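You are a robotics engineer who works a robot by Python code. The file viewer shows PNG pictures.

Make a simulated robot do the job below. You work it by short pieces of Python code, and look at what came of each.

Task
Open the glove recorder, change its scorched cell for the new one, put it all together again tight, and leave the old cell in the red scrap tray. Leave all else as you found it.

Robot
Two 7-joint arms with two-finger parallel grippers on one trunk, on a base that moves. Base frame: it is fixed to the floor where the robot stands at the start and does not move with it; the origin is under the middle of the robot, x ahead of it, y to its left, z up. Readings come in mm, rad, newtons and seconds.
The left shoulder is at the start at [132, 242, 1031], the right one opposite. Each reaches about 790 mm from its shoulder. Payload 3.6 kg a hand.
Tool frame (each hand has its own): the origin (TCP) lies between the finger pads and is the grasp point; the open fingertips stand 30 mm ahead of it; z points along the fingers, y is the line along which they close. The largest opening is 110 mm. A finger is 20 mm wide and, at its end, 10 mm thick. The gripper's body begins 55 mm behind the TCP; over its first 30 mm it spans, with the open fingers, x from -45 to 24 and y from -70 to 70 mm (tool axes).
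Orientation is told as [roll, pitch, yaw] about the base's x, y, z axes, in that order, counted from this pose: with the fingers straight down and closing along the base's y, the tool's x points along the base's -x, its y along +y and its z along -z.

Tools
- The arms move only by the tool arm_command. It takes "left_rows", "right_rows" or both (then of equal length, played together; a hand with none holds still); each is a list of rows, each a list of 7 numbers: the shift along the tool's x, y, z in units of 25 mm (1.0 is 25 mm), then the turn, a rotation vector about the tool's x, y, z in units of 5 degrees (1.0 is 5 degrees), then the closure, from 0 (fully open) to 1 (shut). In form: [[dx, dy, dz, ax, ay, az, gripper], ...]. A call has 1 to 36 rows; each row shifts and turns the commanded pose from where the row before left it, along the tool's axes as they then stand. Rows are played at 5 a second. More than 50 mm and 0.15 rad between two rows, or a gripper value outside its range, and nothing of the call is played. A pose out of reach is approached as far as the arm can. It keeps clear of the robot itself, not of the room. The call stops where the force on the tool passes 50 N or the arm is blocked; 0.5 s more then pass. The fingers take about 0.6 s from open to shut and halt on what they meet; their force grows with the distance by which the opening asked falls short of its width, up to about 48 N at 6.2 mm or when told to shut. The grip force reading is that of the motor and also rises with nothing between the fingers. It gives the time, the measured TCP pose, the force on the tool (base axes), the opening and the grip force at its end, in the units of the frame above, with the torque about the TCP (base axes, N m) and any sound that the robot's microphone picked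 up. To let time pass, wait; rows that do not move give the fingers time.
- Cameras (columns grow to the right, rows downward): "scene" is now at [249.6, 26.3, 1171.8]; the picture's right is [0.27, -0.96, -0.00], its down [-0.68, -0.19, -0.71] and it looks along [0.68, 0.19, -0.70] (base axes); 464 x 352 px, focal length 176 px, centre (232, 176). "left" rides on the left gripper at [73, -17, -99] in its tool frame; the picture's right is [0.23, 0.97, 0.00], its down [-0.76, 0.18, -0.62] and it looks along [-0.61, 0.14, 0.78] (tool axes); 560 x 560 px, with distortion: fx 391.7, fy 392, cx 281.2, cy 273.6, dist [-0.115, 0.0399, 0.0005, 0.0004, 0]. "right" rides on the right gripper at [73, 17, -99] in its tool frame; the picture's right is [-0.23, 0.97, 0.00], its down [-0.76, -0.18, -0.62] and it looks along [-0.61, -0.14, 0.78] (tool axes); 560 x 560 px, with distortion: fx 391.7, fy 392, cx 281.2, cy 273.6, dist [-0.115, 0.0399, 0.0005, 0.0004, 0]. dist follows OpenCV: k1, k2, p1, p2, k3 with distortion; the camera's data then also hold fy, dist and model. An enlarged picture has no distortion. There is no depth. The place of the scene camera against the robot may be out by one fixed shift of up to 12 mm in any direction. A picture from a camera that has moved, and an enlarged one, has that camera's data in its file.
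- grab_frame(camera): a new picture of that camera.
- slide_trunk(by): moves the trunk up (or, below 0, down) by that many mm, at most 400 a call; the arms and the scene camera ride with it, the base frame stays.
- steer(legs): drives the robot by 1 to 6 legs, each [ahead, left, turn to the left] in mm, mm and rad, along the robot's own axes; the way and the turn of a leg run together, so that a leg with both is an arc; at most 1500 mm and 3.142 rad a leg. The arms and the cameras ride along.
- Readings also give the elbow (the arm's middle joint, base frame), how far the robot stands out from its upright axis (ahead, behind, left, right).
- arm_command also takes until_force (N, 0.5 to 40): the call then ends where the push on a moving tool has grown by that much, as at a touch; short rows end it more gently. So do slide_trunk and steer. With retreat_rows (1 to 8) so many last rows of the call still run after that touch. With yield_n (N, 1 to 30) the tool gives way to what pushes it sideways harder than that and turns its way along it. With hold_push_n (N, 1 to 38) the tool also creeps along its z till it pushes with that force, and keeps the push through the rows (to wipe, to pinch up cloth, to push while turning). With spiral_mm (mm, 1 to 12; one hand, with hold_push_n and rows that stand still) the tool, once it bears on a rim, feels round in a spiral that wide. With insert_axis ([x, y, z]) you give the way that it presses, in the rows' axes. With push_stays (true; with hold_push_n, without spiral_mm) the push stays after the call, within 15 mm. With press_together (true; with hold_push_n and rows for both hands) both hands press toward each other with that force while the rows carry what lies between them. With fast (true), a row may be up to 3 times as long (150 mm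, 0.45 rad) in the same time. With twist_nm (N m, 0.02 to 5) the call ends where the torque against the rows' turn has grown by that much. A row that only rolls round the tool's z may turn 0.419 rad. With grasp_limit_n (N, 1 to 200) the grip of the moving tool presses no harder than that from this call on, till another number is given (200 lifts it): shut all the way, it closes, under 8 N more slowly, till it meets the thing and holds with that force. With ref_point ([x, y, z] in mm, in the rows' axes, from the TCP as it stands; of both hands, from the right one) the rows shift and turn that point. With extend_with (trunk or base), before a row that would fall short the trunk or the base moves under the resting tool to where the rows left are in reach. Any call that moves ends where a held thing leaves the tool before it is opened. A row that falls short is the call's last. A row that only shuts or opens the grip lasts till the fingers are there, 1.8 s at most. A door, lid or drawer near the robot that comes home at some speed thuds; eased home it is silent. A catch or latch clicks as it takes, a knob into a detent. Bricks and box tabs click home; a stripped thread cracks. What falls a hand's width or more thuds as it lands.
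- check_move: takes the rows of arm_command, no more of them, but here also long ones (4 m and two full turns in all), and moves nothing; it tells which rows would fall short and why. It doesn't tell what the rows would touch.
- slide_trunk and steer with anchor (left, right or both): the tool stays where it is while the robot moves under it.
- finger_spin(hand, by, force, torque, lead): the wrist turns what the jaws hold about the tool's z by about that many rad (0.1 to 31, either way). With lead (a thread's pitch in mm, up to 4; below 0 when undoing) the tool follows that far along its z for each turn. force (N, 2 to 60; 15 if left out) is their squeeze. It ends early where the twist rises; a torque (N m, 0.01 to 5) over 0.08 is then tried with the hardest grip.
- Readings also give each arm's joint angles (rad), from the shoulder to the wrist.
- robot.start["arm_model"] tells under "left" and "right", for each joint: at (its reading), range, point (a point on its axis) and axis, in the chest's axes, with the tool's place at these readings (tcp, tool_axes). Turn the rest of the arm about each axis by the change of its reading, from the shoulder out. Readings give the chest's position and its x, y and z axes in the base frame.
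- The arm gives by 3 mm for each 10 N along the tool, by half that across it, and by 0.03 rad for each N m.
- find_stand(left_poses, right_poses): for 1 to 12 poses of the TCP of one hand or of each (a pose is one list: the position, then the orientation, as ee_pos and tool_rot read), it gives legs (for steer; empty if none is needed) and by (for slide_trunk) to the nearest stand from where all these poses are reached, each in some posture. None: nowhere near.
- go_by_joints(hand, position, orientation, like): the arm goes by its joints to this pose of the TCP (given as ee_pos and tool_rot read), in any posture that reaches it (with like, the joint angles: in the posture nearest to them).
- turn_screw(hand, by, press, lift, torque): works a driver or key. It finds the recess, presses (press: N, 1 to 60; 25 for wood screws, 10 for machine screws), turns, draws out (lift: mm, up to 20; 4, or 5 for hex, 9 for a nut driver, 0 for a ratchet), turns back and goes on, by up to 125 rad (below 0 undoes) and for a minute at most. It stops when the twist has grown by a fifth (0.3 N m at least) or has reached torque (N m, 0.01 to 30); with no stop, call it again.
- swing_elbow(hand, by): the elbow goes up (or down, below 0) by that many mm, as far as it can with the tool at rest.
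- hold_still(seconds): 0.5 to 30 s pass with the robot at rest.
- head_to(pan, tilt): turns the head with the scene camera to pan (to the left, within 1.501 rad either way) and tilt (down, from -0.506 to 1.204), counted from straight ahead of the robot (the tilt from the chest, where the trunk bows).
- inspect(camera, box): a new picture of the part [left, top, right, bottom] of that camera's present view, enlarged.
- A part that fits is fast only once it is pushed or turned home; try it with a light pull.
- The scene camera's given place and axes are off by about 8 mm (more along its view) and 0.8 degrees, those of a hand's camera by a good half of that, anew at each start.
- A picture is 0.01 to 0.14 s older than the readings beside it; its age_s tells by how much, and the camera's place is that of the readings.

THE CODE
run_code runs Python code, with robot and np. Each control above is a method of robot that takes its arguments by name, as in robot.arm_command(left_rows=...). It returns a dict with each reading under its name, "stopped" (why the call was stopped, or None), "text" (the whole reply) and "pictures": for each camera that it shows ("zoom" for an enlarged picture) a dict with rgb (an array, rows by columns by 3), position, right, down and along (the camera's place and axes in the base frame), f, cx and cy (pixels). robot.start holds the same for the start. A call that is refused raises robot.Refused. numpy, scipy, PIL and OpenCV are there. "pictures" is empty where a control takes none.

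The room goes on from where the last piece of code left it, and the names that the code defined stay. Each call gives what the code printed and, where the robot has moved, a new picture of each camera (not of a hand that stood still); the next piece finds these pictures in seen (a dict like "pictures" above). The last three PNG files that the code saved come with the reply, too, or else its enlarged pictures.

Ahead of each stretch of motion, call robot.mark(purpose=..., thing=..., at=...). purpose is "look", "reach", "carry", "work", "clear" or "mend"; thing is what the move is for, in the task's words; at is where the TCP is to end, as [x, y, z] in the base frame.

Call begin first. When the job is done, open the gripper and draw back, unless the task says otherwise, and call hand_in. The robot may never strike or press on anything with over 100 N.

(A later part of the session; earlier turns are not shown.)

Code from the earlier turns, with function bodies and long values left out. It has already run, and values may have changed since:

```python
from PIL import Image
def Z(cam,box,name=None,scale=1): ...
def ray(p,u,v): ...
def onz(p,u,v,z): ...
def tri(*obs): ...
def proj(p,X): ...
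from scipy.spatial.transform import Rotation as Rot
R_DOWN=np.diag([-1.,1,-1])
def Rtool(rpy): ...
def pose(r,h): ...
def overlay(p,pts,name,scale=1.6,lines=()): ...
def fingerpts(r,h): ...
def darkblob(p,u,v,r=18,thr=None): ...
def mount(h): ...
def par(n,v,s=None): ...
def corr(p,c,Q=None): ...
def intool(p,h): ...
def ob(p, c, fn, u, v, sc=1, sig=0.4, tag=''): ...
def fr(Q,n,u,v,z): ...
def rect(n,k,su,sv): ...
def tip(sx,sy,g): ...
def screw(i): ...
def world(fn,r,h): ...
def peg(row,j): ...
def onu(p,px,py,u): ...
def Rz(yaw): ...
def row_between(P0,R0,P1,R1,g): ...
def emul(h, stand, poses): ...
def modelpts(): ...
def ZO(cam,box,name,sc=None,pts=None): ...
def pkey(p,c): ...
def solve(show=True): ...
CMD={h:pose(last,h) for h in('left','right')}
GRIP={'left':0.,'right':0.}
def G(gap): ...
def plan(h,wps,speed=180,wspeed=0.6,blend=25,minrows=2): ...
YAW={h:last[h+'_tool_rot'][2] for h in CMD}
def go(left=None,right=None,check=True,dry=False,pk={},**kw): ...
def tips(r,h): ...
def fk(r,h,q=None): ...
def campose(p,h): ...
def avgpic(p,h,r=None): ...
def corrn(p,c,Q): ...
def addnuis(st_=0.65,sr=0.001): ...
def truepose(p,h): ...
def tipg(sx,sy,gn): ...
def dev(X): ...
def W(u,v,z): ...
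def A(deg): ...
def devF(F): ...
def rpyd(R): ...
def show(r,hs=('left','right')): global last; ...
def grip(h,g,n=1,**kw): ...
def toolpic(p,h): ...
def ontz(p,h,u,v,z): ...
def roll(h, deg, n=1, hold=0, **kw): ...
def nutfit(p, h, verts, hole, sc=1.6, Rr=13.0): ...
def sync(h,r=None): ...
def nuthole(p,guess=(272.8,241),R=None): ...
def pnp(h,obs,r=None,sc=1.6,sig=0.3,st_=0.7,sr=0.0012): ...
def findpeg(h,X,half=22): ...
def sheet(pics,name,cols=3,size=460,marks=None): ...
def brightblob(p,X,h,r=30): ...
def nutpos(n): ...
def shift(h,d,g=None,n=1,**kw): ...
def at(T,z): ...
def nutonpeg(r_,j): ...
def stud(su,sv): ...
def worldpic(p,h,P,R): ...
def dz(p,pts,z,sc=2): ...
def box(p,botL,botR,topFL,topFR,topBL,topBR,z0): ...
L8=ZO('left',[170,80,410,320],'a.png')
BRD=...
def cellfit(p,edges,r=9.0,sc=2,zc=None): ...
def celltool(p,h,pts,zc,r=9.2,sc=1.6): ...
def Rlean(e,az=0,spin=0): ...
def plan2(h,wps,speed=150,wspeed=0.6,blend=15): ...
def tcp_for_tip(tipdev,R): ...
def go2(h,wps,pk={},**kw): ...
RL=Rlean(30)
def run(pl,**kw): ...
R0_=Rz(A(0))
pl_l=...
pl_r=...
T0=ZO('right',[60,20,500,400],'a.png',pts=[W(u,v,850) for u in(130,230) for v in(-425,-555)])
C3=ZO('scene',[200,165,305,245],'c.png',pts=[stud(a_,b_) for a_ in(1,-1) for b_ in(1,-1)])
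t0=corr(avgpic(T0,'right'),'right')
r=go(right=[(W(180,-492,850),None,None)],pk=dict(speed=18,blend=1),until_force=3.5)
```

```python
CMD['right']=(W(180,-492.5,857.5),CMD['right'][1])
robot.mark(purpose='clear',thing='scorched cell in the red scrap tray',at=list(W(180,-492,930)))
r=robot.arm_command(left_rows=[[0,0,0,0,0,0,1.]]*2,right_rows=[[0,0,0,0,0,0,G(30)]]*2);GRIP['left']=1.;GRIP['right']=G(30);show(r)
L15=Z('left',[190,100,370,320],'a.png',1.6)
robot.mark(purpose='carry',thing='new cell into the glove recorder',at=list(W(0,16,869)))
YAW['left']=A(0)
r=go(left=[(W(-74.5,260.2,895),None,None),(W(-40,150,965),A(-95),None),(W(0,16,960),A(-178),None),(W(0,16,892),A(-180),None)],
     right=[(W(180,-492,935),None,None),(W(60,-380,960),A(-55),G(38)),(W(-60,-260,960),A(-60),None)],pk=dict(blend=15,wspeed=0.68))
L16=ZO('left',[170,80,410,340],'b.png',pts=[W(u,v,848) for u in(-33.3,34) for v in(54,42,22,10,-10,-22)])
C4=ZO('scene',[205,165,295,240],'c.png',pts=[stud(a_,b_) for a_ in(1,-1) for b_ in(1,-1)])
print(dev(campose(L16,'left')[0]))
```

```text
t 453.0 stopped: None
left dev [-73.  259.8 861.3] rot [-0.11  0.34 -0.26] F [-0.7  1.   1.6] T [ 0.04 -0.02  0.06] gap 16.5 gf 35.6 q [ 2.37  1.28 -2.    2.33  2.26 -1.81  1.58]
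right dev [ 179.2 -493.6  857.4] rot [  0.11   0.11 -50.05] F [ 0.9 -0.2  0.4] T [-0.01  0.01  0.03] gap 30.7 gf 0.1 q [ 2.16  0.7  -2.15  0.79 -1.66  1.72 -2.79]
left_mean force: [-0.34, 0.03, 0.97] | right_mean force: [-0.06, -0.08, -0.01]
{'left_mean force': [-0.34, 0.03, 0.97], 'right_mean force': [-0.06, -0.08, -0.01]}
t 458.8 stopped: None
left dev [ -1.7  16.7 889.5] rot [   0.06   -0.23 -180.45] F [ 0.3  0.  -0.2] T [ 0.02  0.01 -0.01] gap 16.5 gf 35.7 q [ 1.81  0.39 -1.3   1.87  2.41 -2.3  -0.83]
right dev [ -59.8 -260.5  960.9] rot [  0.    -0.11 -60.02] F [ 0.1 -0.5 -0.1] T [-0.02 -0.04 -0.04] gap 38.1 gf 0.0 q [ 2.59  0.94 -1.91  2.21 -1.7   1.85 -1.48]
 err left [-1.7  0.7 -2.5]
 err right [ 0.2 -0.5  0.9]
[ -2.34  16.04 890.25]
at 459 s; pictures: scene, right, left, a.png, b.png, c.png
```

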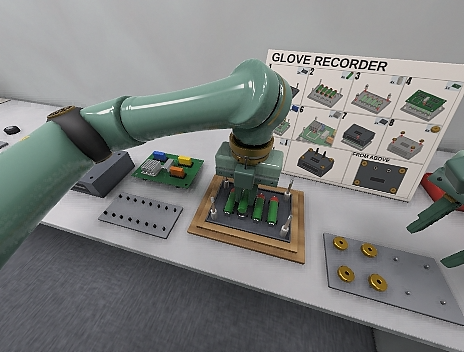

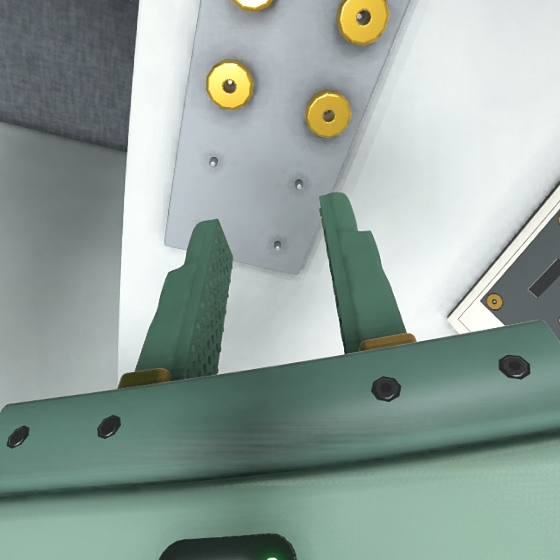

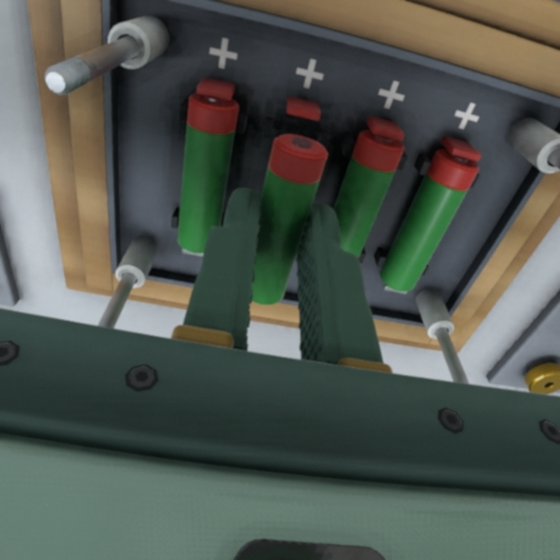

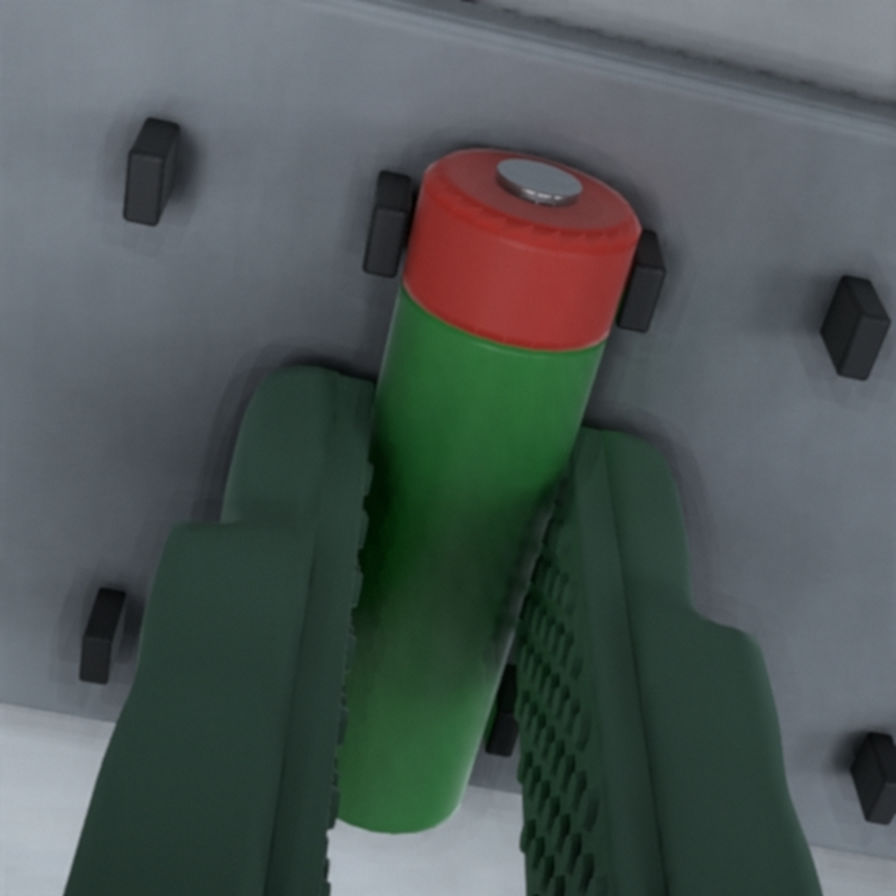

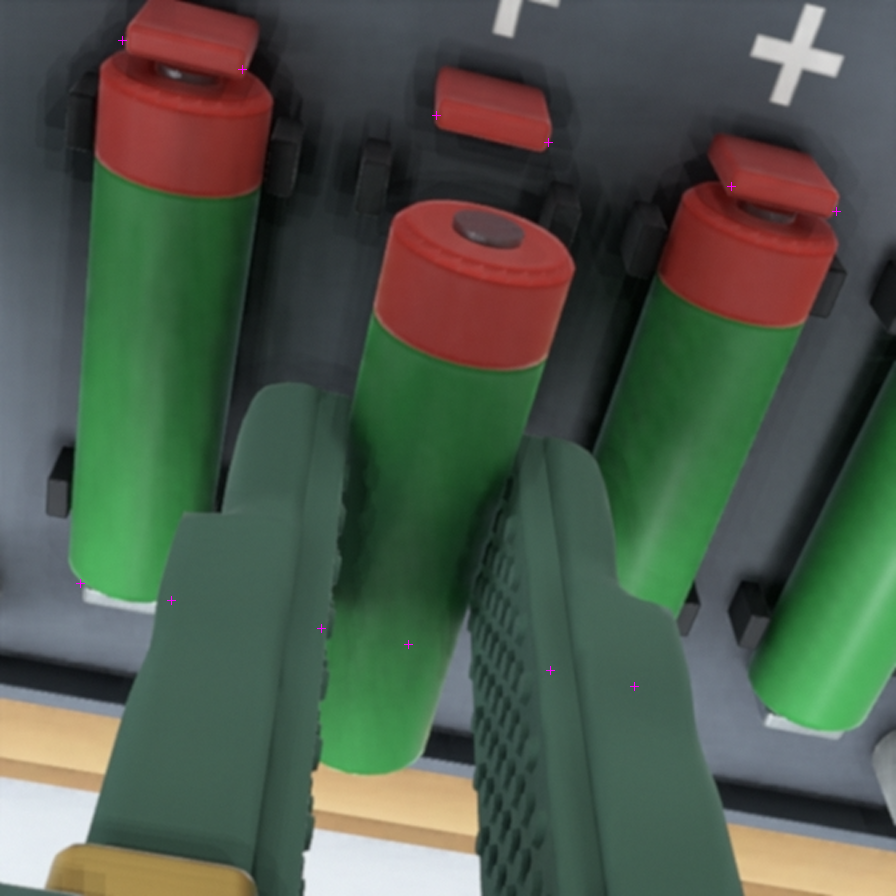

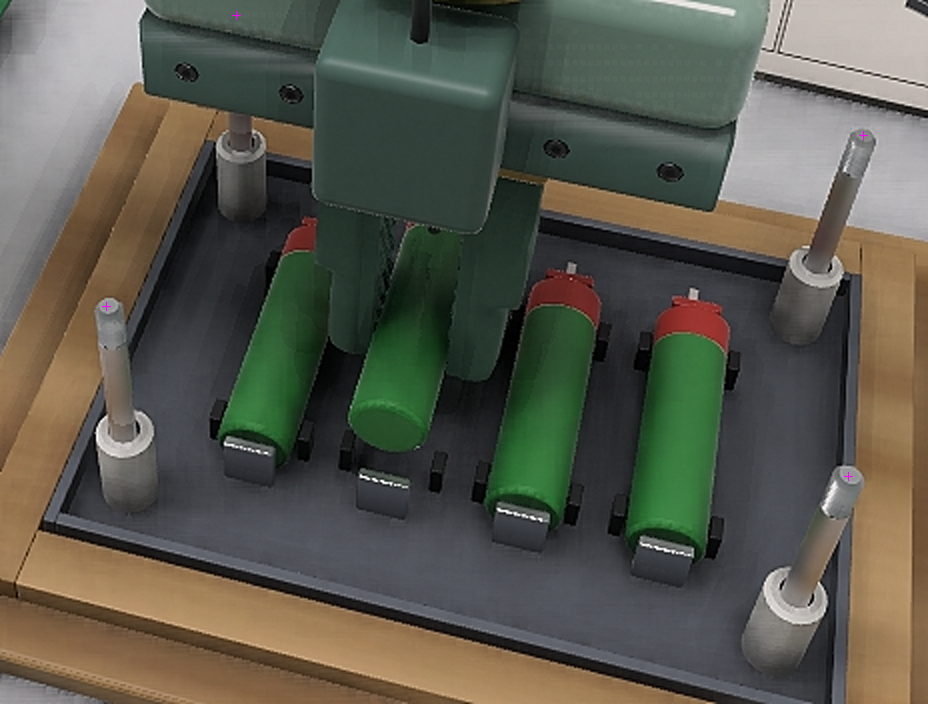

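```python
for zc in(25,26,27): print('held',zc,celltool(L16,'left',[((375,314),-1),((546,364),1),((322,750),-1),((426,748),1)],zc,r=9).tolist())
for zc in(46,47,48):
    print('nb',zc,celltool(L16,'left',[((96,160),-1),((261,192),1),((660,276),-1),((805,322),1),((70,550),-1),((680,615),1)],zc,r=9).tolist())
print('nub',[ontz(L16,'left',488/1.6,229/1.6,z) for z in(25,26,27)])
print('red plate inner top',[ [ontz(L16,'left',u/1.6,v/1.6,z).round(1).tolist() for u,v in((435,123),(546,152))] for z in(41,42,43)])
c4=corr(C4,'scene')
print('studs',dz(c4,((109,308),(863,136),(849,478)),905))
for z in(863.5,864.5,865.5): print('flat end',dz(c4,((387,427),),z), cellfit(c4,[((356,392),1),((434,405),-1)],r=9,zc=z))
print('front plate inner top',dz(c4,((359,468),(411,478)),848))
c3=corr(C3,'scene');print('slot',dz(c3,((344,438),(392,447),(403,231),(446,239)),848),'studs',dz(c3,((231,16),(109,287),(816,129),(802,444)),905))
```

```text
held 25 [[21.2, 0.24, -1.0], [21.0, 0.03, 1.0], [-37.4, 5.74, -1.0], [-31.6, 0.22, 1.0]]
held 26 [[20.8, 0.29, -1.0], [20.6, 0.23, 1.0], [-38.3, 5.84, -1.0], [-32.5, 0.42, 1.0]]
held 27 [[20.4, 0.35, -1.0], [20.2, 0.43, 1.0], [-39.2, 5.94, -1.0], [-33.4, 0.62, 1.0]]
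nb 46 [[23.2, -31.36, -1.0], [23.2, -31.65, 1.0], [23.7, 32.27, -1.0], [24.3, 31.5, 1.0], [-27.4, -30.77, -1.0], [-17.7, 31.98, 1.0]]
nb 47 [[22.9, -31.53, -1.0], [22.9, -31.69, 1.0], [23.3, 32.54, -1.0], [23.9, 31.89, 1.0], [-28.1, -30.94, -1.0], [-18.3, 32.37, 1.0]]
nb 48 [[22.5, -31.71, -1.0], [22.5, -31.74, 1.0], [23.0, 32.81, -1.0], [23.6, 32.28, 1.0], [-28.8, -31.1, -1.0], [-18.9, 32.77, 1.0]]
nub [array([32.2 , -0.09, 25.  ]), array([31.87,  0.04, 26.  ]), array([31.53,  0.16, 27.  ])]
red plate inner top [[[36.1, -6.2, 41.0], [36.0, 5.7, 41.0]], [[35.8, -6.1, 42.0], [35.7, 5.8, 42.0]], [[35.6, -6.0, 43.0], [35.4, 6.0, 43.0]]]
studs [[-46.2, 73.2, 905.0], [45.7, -73.9, 905.0], [-46.4, -74.1, 905.0]]
flat end [[-31.3, 16.5, 863.5]] [np.float64(16.3), np.float64(16.7)]
flat end [[-32.0, 16.4, 864.5]] [np.float64(16.1), np.float64(16.6)]
flat end [[-32.6, 16.3, 865.5]] [np.float64(16.0), np.float64(16.5)]
front plate inner top [[-33.5, 21.8, 848.0], [-32.9, 9.8, 848.0]]
slot [[-33.4, 21.8, 848.0], [-32.8, 10.0, 848.0], [34.4, 21.9, 848.0], [34.8, 10.0, 848.0]] studs [[45.3, 73.2, 905.0], [-45.9, 73.6, 905.0], [45.0, -73.7, 905.0], [-45.7, -73.8, 905.0]]
at 459 s; pictures: none, as the robot has not moved
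```

```python
C5=Z('scene',[217,190,275,234],'a.png',2)
L17=Z('left',[180,70,300,190],'b.png',1.6)
L18=Z('left',[270,85,420,235],'c.png',1.6)
```

```text
at 459 s; pictures: a.png, b.png, c.png
```

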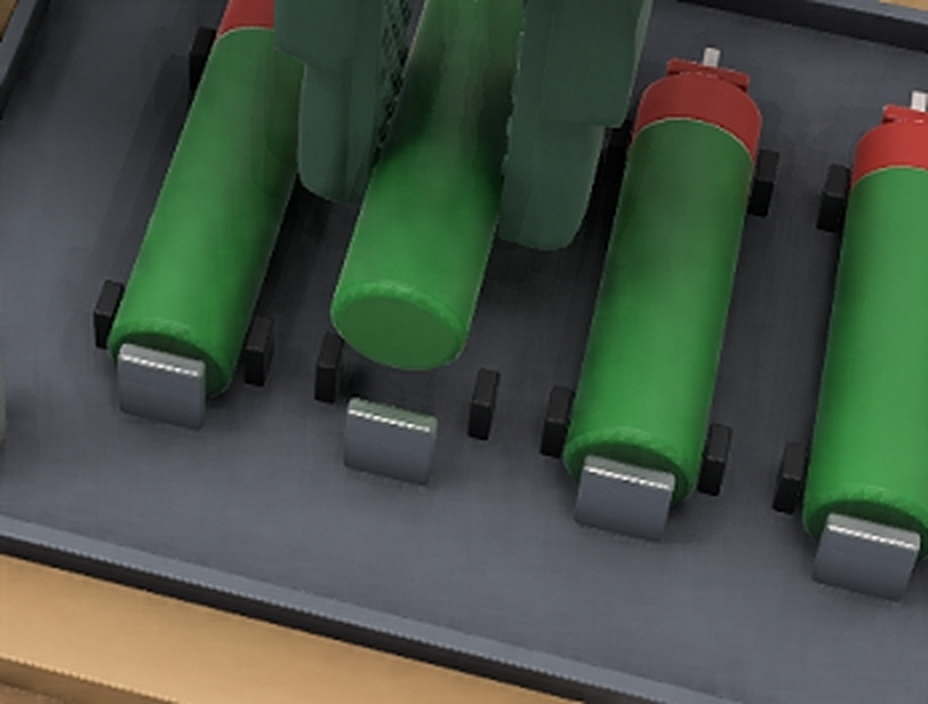

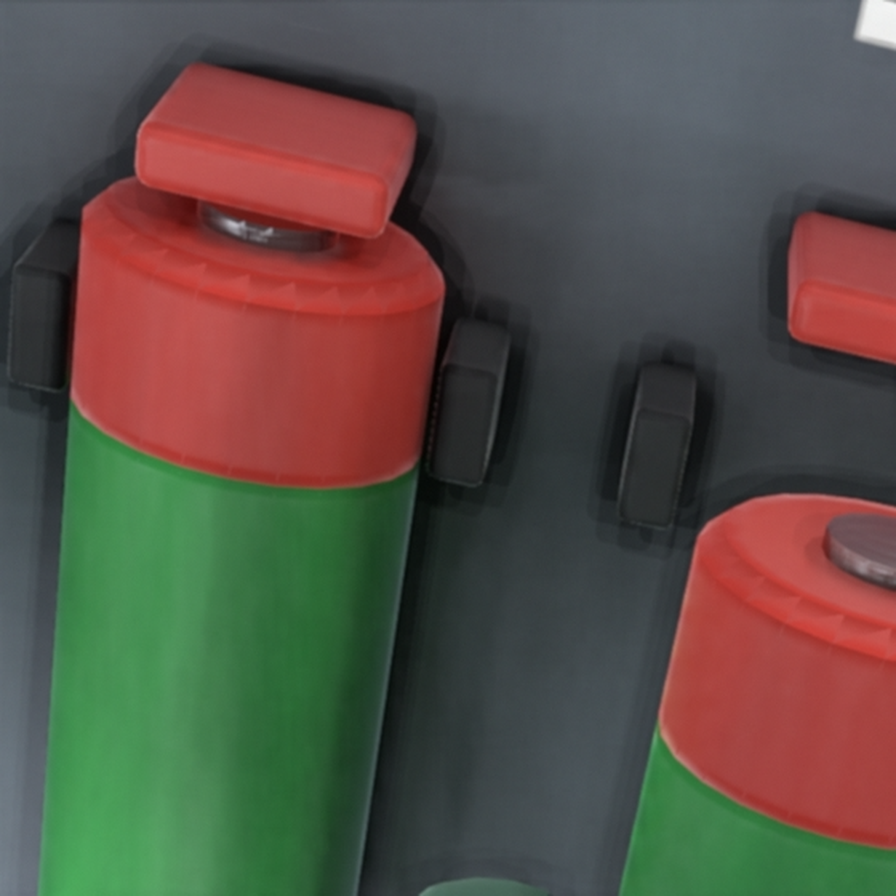

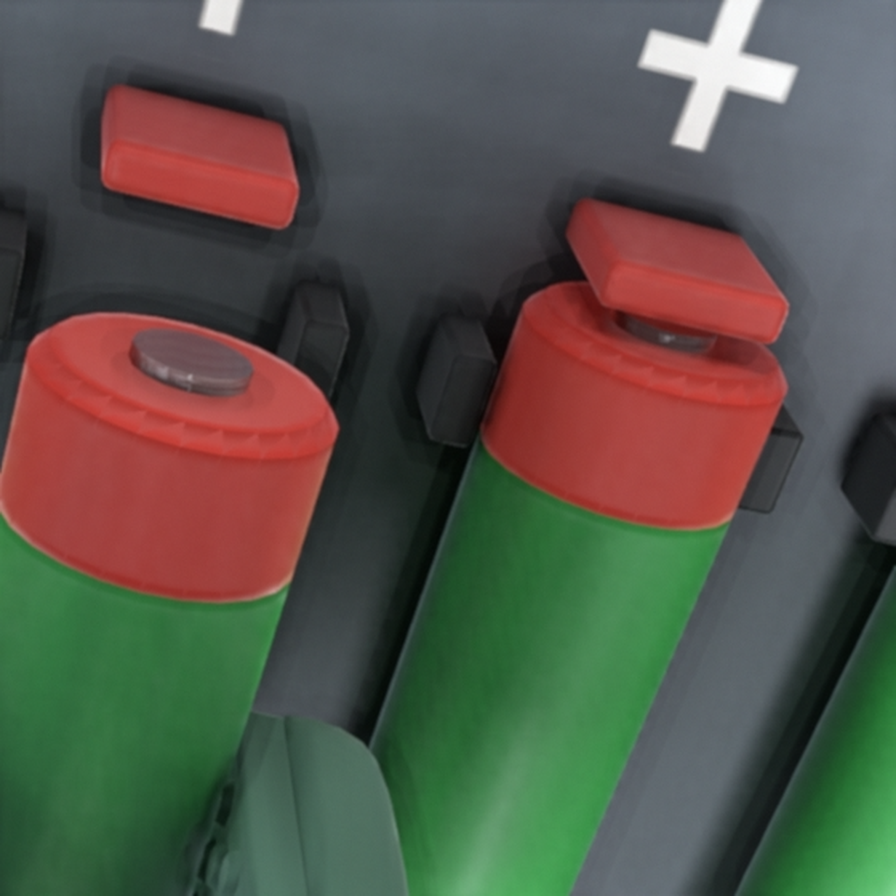

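```python
c5=corr(C5,'scene')
def rimfit(p,pts,sc,toolframe,zc,yc,r=9.0):
    """points on a circle of the cylinder (axis along x/u at yc,zc): x of each hit"""
    out=[]
    for u,v in pts:
        o,d_=ray(p,u/sc,v/sc)
        if not toolframe: o=dev(o);d_=devF(d_)
        oo=o[1:]-[yc,zc];dd=d_[1:];A_=dd@dd;B_=2*oo@dd;C_=oo@oo-r*r;D_=B_*B_-4*A_*C_
        t=(-B_-np.sqrt(max(D_,0)))/(2*A_);out.append(round(o[0]+t*d_[0],2))
    return out
print('scene nb',rimfit(c5,[(628,425)],2,False,843,-16),rimfit(c5,[(158,318)],2,False,843,47.7),rimfit(c5,[(868,484)],2,False,843,-48))
for dzz in(19.5,20.5,21.5,22.5): print(' held dz',dzz,rimfit(c5,[(394,282)],2,False,843+dzz,16.3))
l17=toolpic(L17,'left');l18=toolpic(L18,'left')
for zc in(46.3,47.3): print('hand nb',zc,rimfit(l17,[(230,479),(320,489)],1.6,True,zc,-31.5),rimfit(l18,[(600,512),(680,529)],1.6,True,zc,32.1))
for zc in(25,26): print('hand held',zc,rimfit(l18,[(120,590),(210,602)],1.6,True,zc,0.25))
```

```text
scene nb [np.float64(-30.12)] [np.float64(-30.77)] [np.float64(-30.36)]
 held dz 19.5 [np.float64(-29.87)]
 held dz 20.5 [np.float64(-30.56)]
 held dz 21.5 [np.float64(-31.26)]
 held dz 22.5 [np.float64(-31.95)]
hand nb 46.3 [np.float64(24.16), np.float64(24.26)] [np.float64(24.64), np.float64(24.72)]
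hand nb 47.3 [np.float64(23.8), np.float64(23.91)] [np.float64(24.31), np.float64(24.3)]
hand held 25 [np.float64(22.01), np.float64(22.31)]
hand held 26 [np.float64(21.57), np.float64(21.84)]
at 459 s; pictures: none, as the robot has not moved
```

```python
Pc,Rc=CMD['left']
CMD['left']=(W(-1.8,16.25,890.6),Rc)   # where it truly is; the slot is at u=0, v=16
r=go(left=[(W(0,16,886),A(-179.62),None),(W(0,16,866),None,None)],pk=dict(speed=12,blend=1),until_force=5)
L19=Z('left',[170,80,410,340],'b.png',1.6)
C6=Z('scene',[217,190,275,234],'a.png',2)
print(dev(campose(L19,'left')[0]))
```

```text
t 461.5 stopped: stopped in row 11 (left hand): the force on the tool changed by as much as was asked; the commanded pose now lies on the row's line, as far along as the tool got
left dev [  0.2  16.5 873.4] rot [   0.     -0.29 -179.77] F [-2.9  1.2 -1.6] T [ 0.03 -0.01  0.01] gap 16.5 gf 35.1 q [ 1.74  0.38 -1.28  1.87  2.36 -2.32 -0.82]
stopped in row 11 (left hand): the force on the tool changed by as much as was asked; the commanded pose now lies on the row's line, as far along as the tool got
{'stopped in row 11 (left hand)': "the force on the tool changed by as much as was asked; the commanded pose now lies on the row's line, as far along as the tool got"}
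 err left [0.2 0.5 7.4]
[ -0.14  16.3  873.99]
at 461 s; pictures: scene, left, b.png, a.png
```

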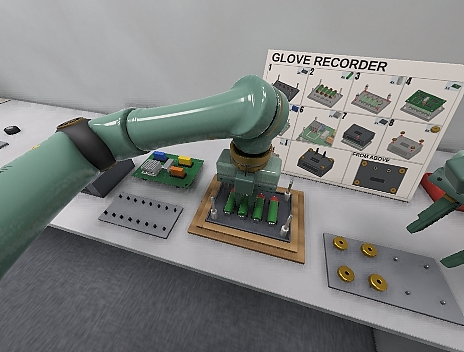

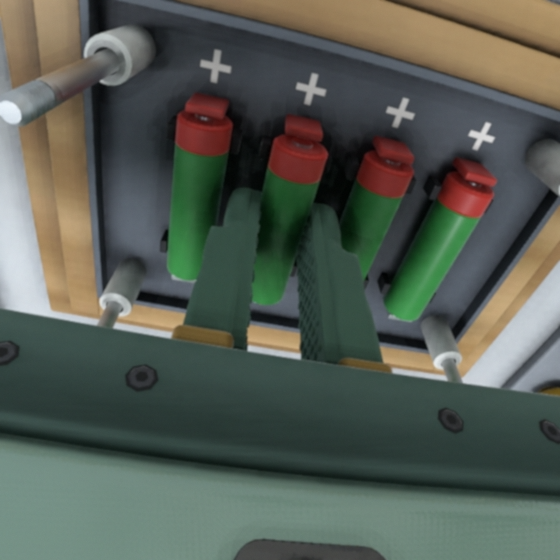

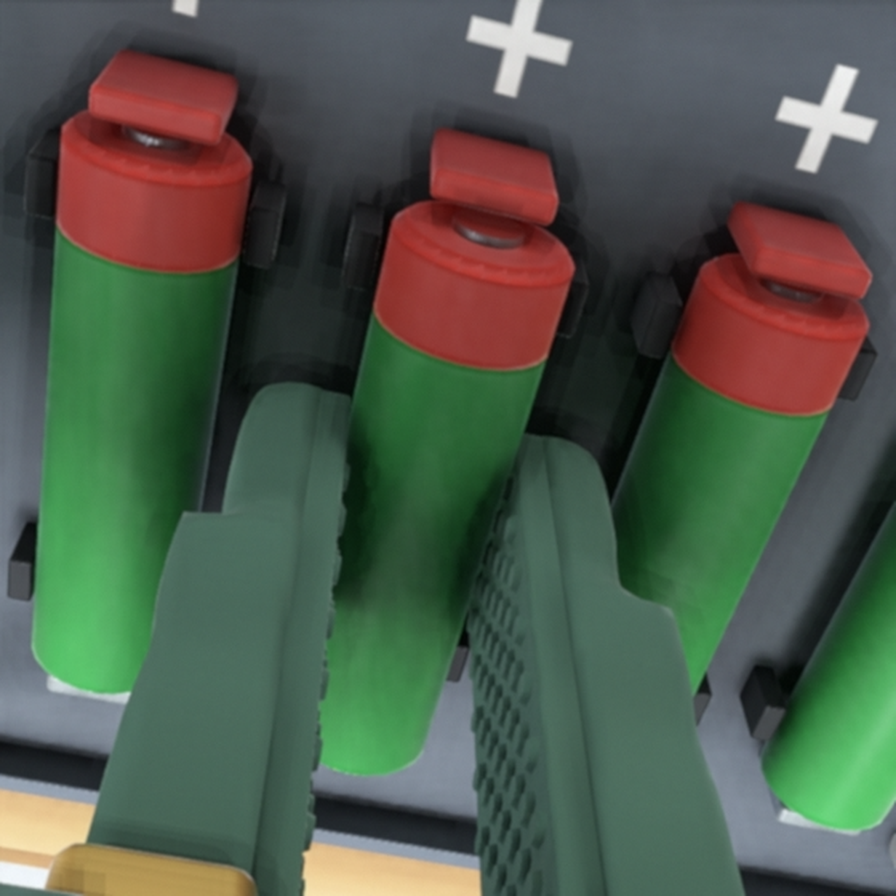

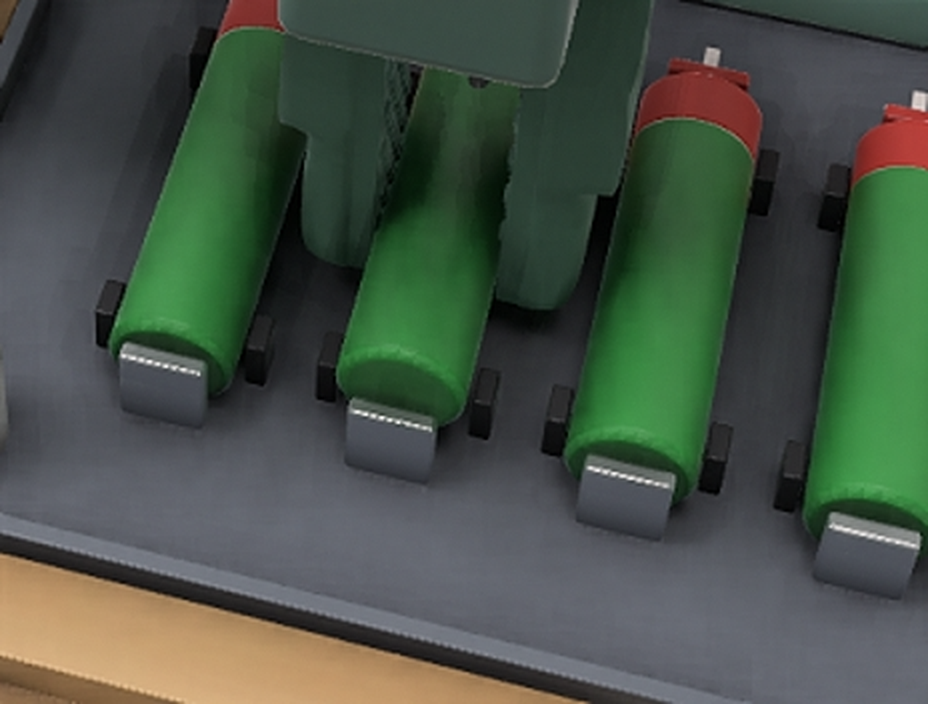

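```python
CMD['left']=(W(0,16,873.7),CMD['left'][1])
robot.mark(purpose='work',thing='new cell',at=list(W(-0.4,16.1,868.5)))
r=go(left=[(W(-0.4,16.15,872.5),None,None),(W(-0.4,16.15,863.5),None,None)],pk=dict(speed=7,blend=0.4),until_force=20)
L19=Z('left',[170,80,410,340],'b.png',1.6)
C6=Z('scene',[217,190,275,234],'a.png',2)
print(dev(campose(L19,'left')[0]))
```

```text
t 463.3 stopped: None
left dev [ -0.8  15.3 867.7] rot [   0.06    0.   -179.88] F [1.3 1.1 9.6] T [ 0.01 -0.06 -0.02] gap 16.5 gf 35.9 q [ 1.73  0.38 -1.28  1.88  2.34 -2.31 -0.83]
heard: snap
{'heard': 'snap'}
 err left [-0.4 -0.9  4.2]
[ -0.19  15.76 867.14]
at 463 s; pictures: scene, left, b.png, a.png
```

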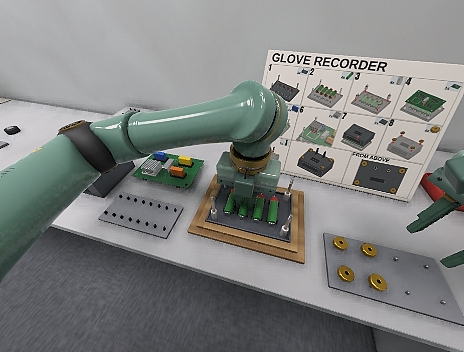

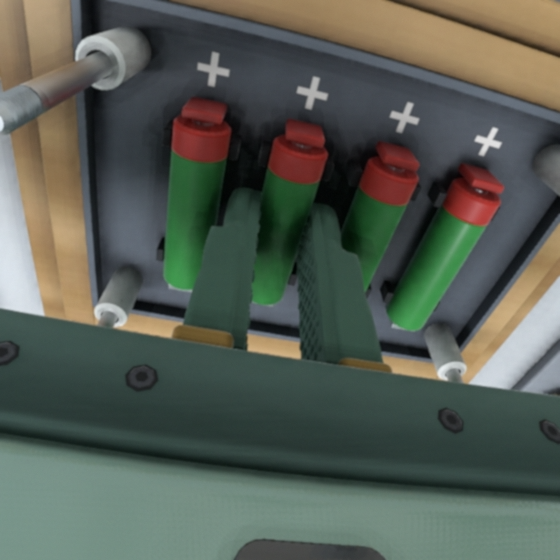

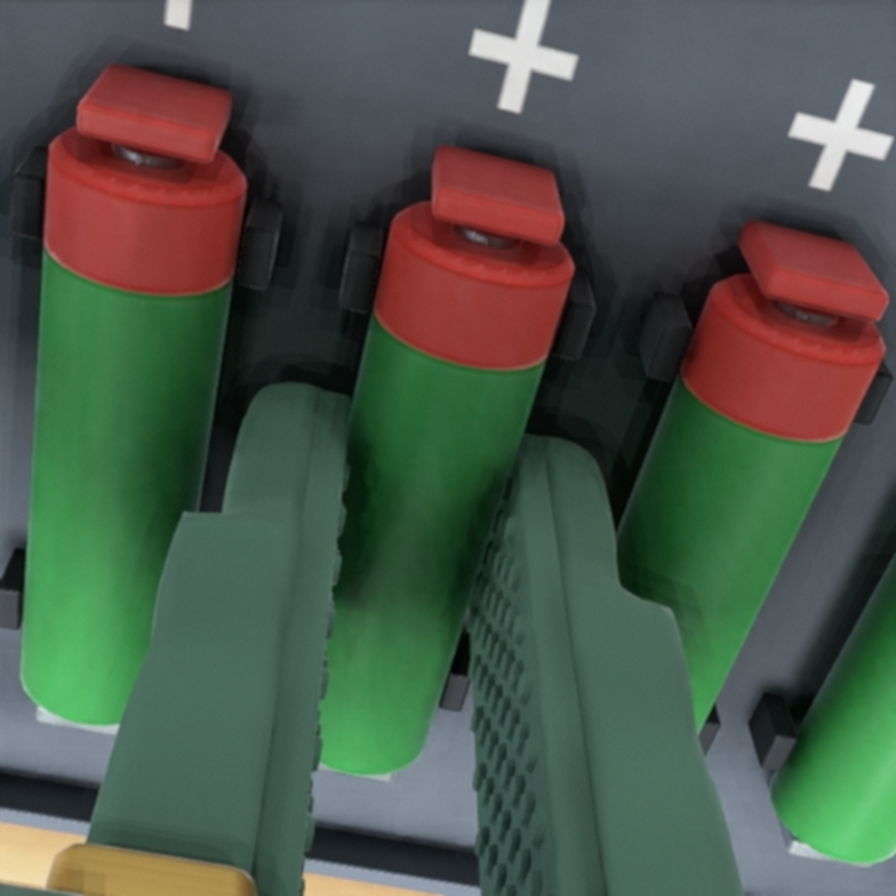

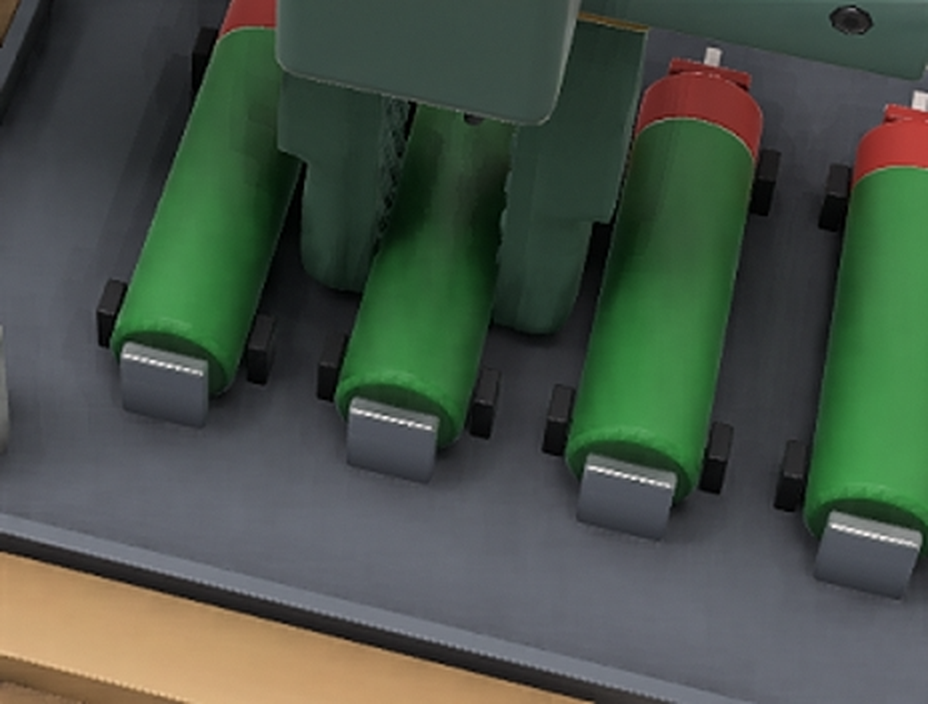

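```python
r=robot.arm_command(left_rows=[[0,0,-5.2/25/3,0,0,0,1.]]*3+[[0,0,0,0,0,0,1.]]*3);show(r,['left'])
CMD['left']=(W(-0.4,16.15,868.7),CMD['left'][1])
L20=Z('left',[170,80,410,340],'b.png',1.6)
```

```text
t 464.5 stopped: None
left dev [ -0.7  15.2 867.8] rot [  -0.06    0.   -179.88] F [ 0.1  1.6 -1.3] T [ 0.01 -0.16  0.02] gap 16.5 gf 35.2 q [ 1.73  0.38 -1.29  1.88  2.34 -2.31 -0.82]
left_mean force: [-0.14, 1.45, -1.55] | right_mean force: [-0.14, 0.19, -0.21]
{'left_mean force': [-0.14, 1.45, -1.55], 'right_mean force': [-0.14, 0.19, -0.21]}
at 465 s; pictures: scene, b.png
```

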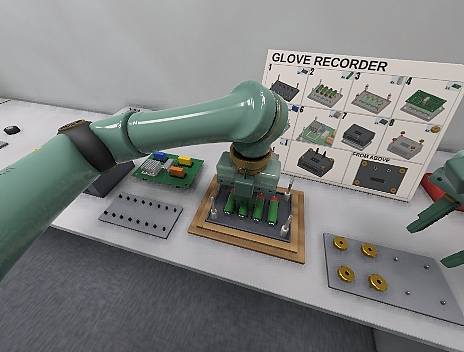

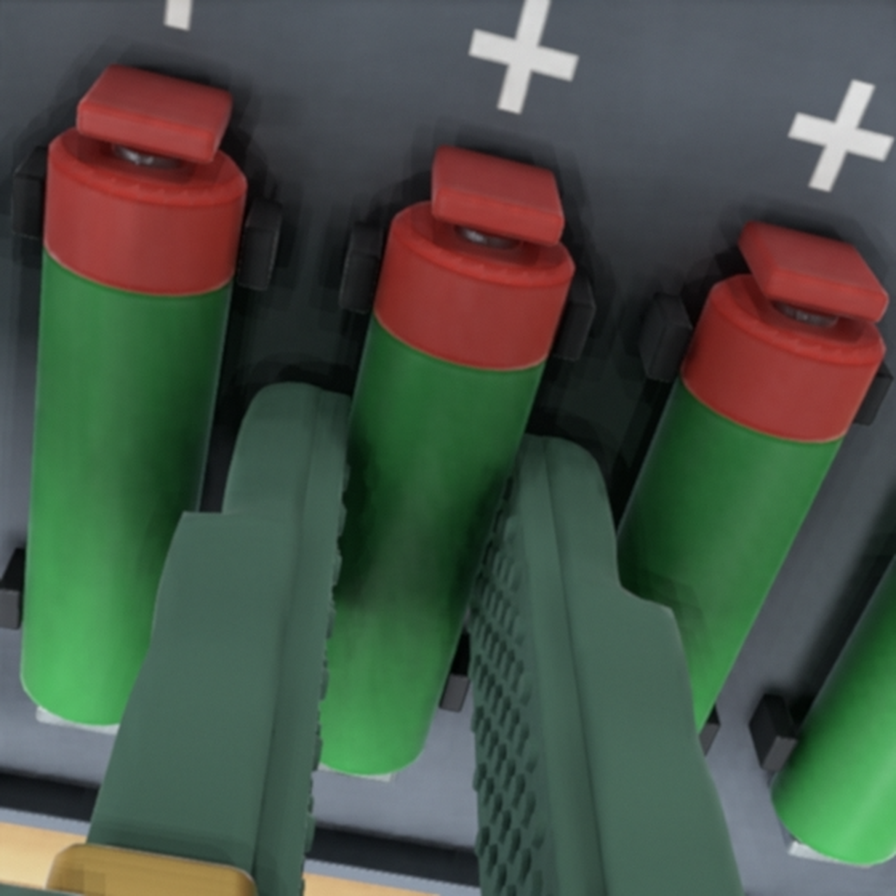

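```python
robot.mark(purpose='clear',thing='new cell',at=list(W(-0.4,16.15,920)))
r=grip('left',G(21.5))
robot.mark(purpose='reach',thing='circuit board',at=list(W(70,250,866.3)))
r=go(left=[(W(-0.4,16.15,955),None,None),(W(45,170,955),A(-115),G(52)),(W(70.5,249.7,935),A(-90),None),(W(70.5,249.7,895),None,None)],pk=dict(blend=15,speed=150))
L21=Z('left',[170,80,410,320],'a.png',1.6)
C7=ZO('scene',[200,165,305,245],'b.png',pts=[stud(a_,b_) for a_ in(1,-1) for b_ in(1,-1)])
print(dev(campose(L21,'left')[0]))
```

```text
t 465.1 stopped: None
left dev [  0.4  15.5 868.3] rot [  -0.06    0.   -179.88] F [ 0.  -0.3 -0.3] T [-0.02  0.02  0.02] gap 21.5 gf 0.2 q [ 1.73  0.38 -1.28  1.87  2.34 -2.31 -0.83]
left_mean force: [-0.2, 0.73, -0.7] | right_mean force: [0.18, 0.24, 0.1]
{'left_mean force': [-0.2, 0.73, -0.7], 'right_mean force': [0.18, 0.24, 0.1]}
t 469.3 stopped: None
left dev [ 71.8 248.4 893.6] rot [ -0.17  -0.23 -90.56] F [ 0.3 -0.2  0.2] T [0.   0.   0.01] gap 51.4 gf 0.0 q [ 2.02  0.94 -1.55  1.73  2.36 -2.06 -0.09]
 err left [ 1.3 -1.3 -1.4]
[ 71.23 248.22 893.21]
at 469 s; pictures: scene, left, a.png, b.png
```

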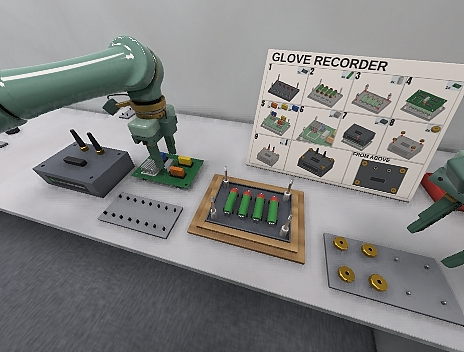

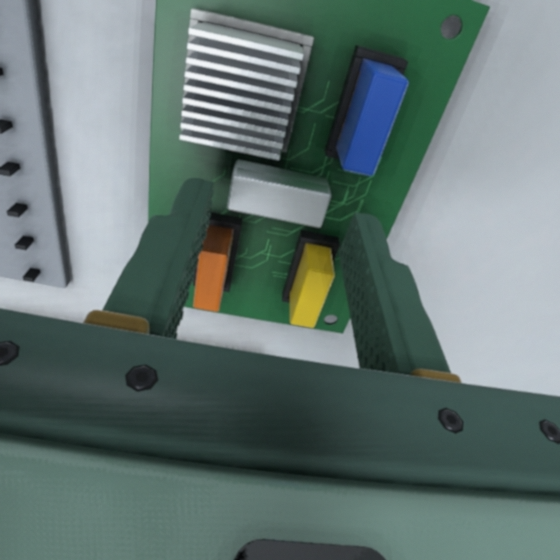

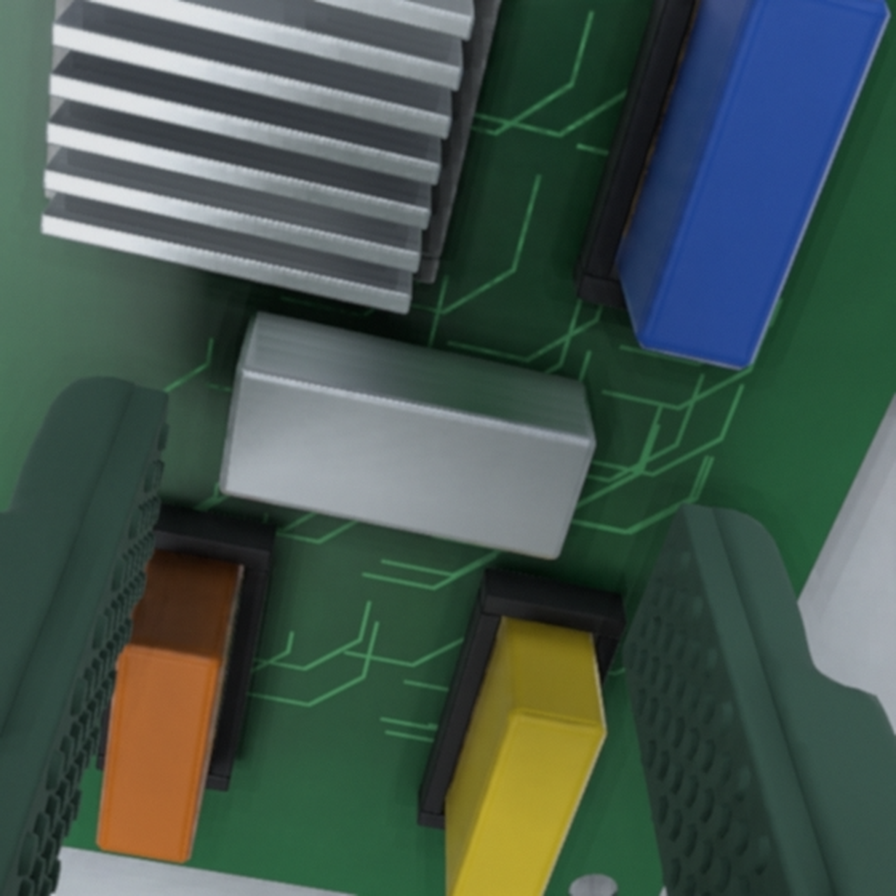

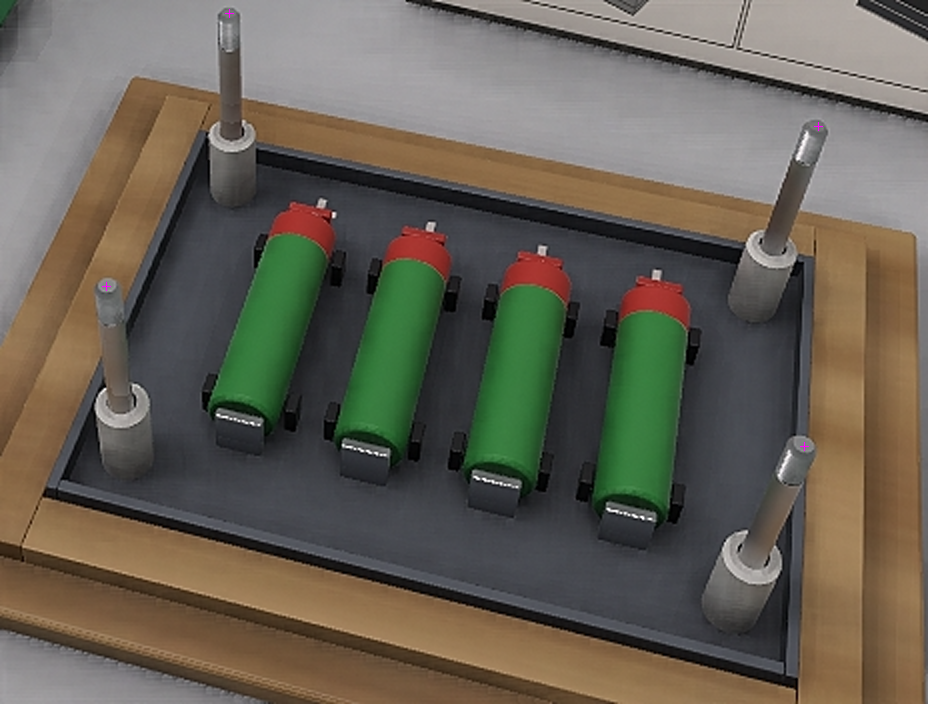

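```python
def blockfit(p,pts):
    for z in np.arange(10,60,0.05):
        C=np.array([ontz(p,'left',u/1.6,v/1.6,z) for u,v in pts])
        L=(np.linalg.norm(C[1]-C[0])+np.linalg.norm(C[3]-C[2]))/2
        if L>=39.3: break
    dd=(C[1]-C[0]+C[3]-C[2]);print('centre',C.mean(0),'ang',np.degrees(np.arctan2(dd[0],dd[1])).round(2));return C.mean(0)
blockfit(L8,((242,368),(591,441),(221,490),(552,559)))
bc=blockfit(L21,((242,370),(596,438),(221,492),(559,559)))
Pc,Rc=CMD['left']
tgt=Pc+Rc@np.array([bc[0],bc[1],bc[2]-16.6]);print(dev(tgt))
r=go(left=[(tgt,A(-89.5),G(50))],pk=dict(speed=60,blend=6))
r=grip('left',1.0,3,grasp_limit_n=200)
L22=Z('left',[430,20,560,150],'b.png',1.6)
Lfull=robot.grab_frame(camera='left')['pictures']['left']
Image.fromarray(np.hstack([BRD['hover_full']['rgb'],Lfull['rgb']])).save('a.png')
```

```text
centre [-0.49 -0.79 44.45] ang 0.25
centre [ 0.67 -0.69 42.3 ] ang 1.08
[ 69.81 250.37 869.3 ]
t 470.6 stopped: None
left dev [ 71.  250.5 869. ] rot [ -0.4   -0.23 -90.1 ] F [-0.6  0.6  0.1] T [-0.03  0.01  0.02] gap 49.9 gf 0.1 q [ 1.96  0.94 -1.55  1.74  2.29 -2.   -0.11]
 err left [ 1.2  0.1 -0.3]
t 471.6 stopped: None
left dev [ 72.3 250.4 870.2] rot [ -0.29  -0.29 -89.81] F [-0.3  0.8  0.9] T [ 0.09 -0.1  -0.01] gap 39.2 gf 47.6 q [ 1.96  0.94 -1.55  1.74  2.29 -2.   -0.11]
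left_mean force: [-0.35, -0.12, 0.74] | right_mean force: [0.13, -0.32, 0.13]
{'left_mean force': [-0.35, -0.12, 0.74], 'right_mean force': [0.13, -0.32, 0.13]}
at 472 s; pictures: scene, left, b.png, a.png
```

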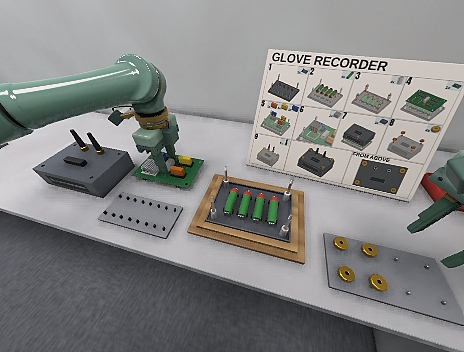

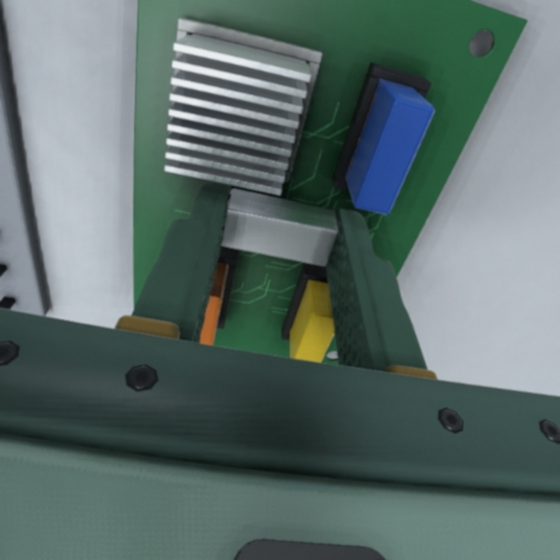

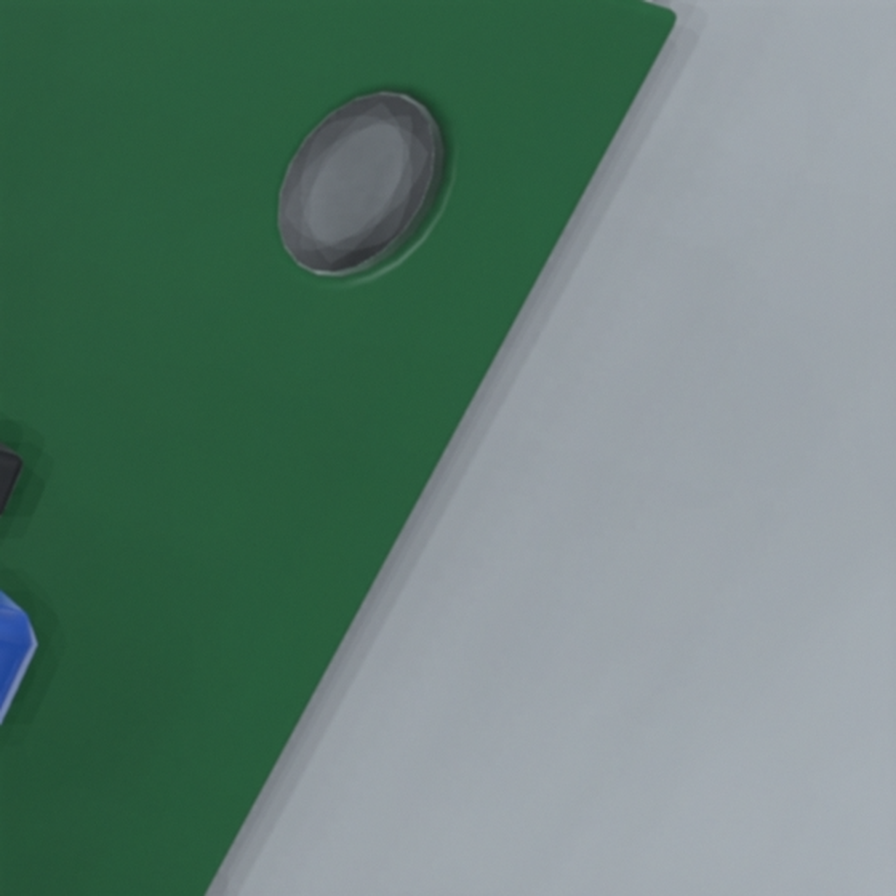

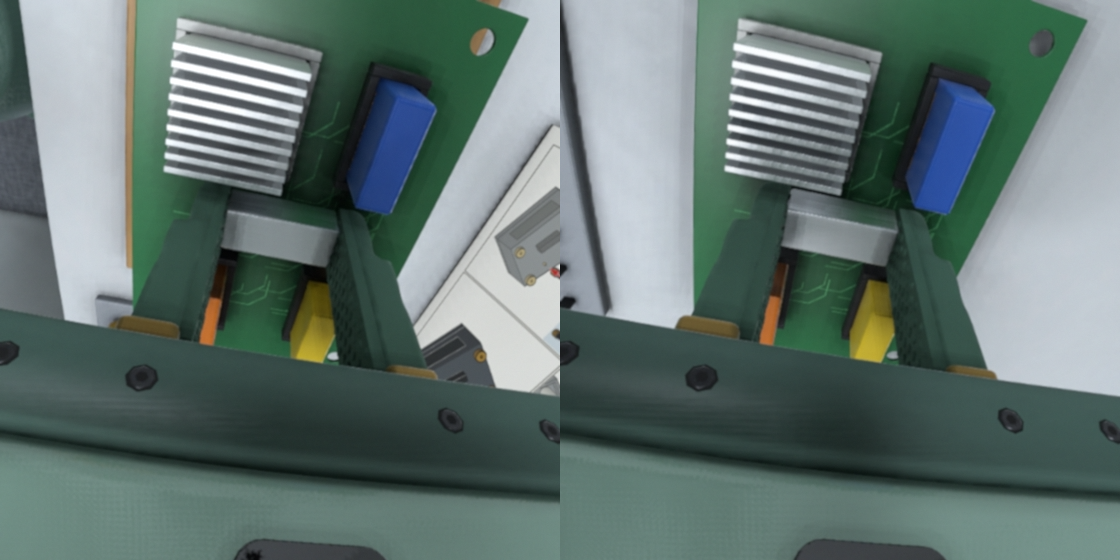

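```python
P1,_=campose(Lfull,'left');print(dev(P1))
CMD['left']=((P1+pose(last,'left')[0])/2,CMD['left'][1])
c=dev(CMD['left'][0])
robot.mark(purpose='carry',thing='circuit board onto its studs',at=list(W(0.4,0.2,894.5)))
r=go(left=[(W(c[0],c[1],930),None,None),(W(50,190,962),None,None),(W(0.4,0.2,962),A(-89.6),None),(W(0.4,0.2,945),None,None)],pk=dict(blend=14,speed=140))
H1=Z('scene',[195,140,310,245],'a.png',2)
H2=Z('left',[430,20,560,150],'b.png',1.6)
H3=Z('scene',[200,180,258,224],'c.png',2)
print(dev(campose(H2,'left')[0]))
```

```text
[ 70.54 249.66 869.1 ]
t 474.8 stopped: None
left dev [ -0.4  -0.2 945.6] rot [ -0.46  -0.11 -89.81] F [ 0.1  0.1 -1.4] T [-0.02 -0.01  0.  ] gap 39.2 gf 48.1 q [ 2.21  0.36 -1.6   1.78  2.51 -1.93  0.49]
 err left [-0.8 -0.4  0.6]
[ -1.85   0.17 943.62]
at 475 s; pictures: scene, left, a.png, b.png, c.png
```

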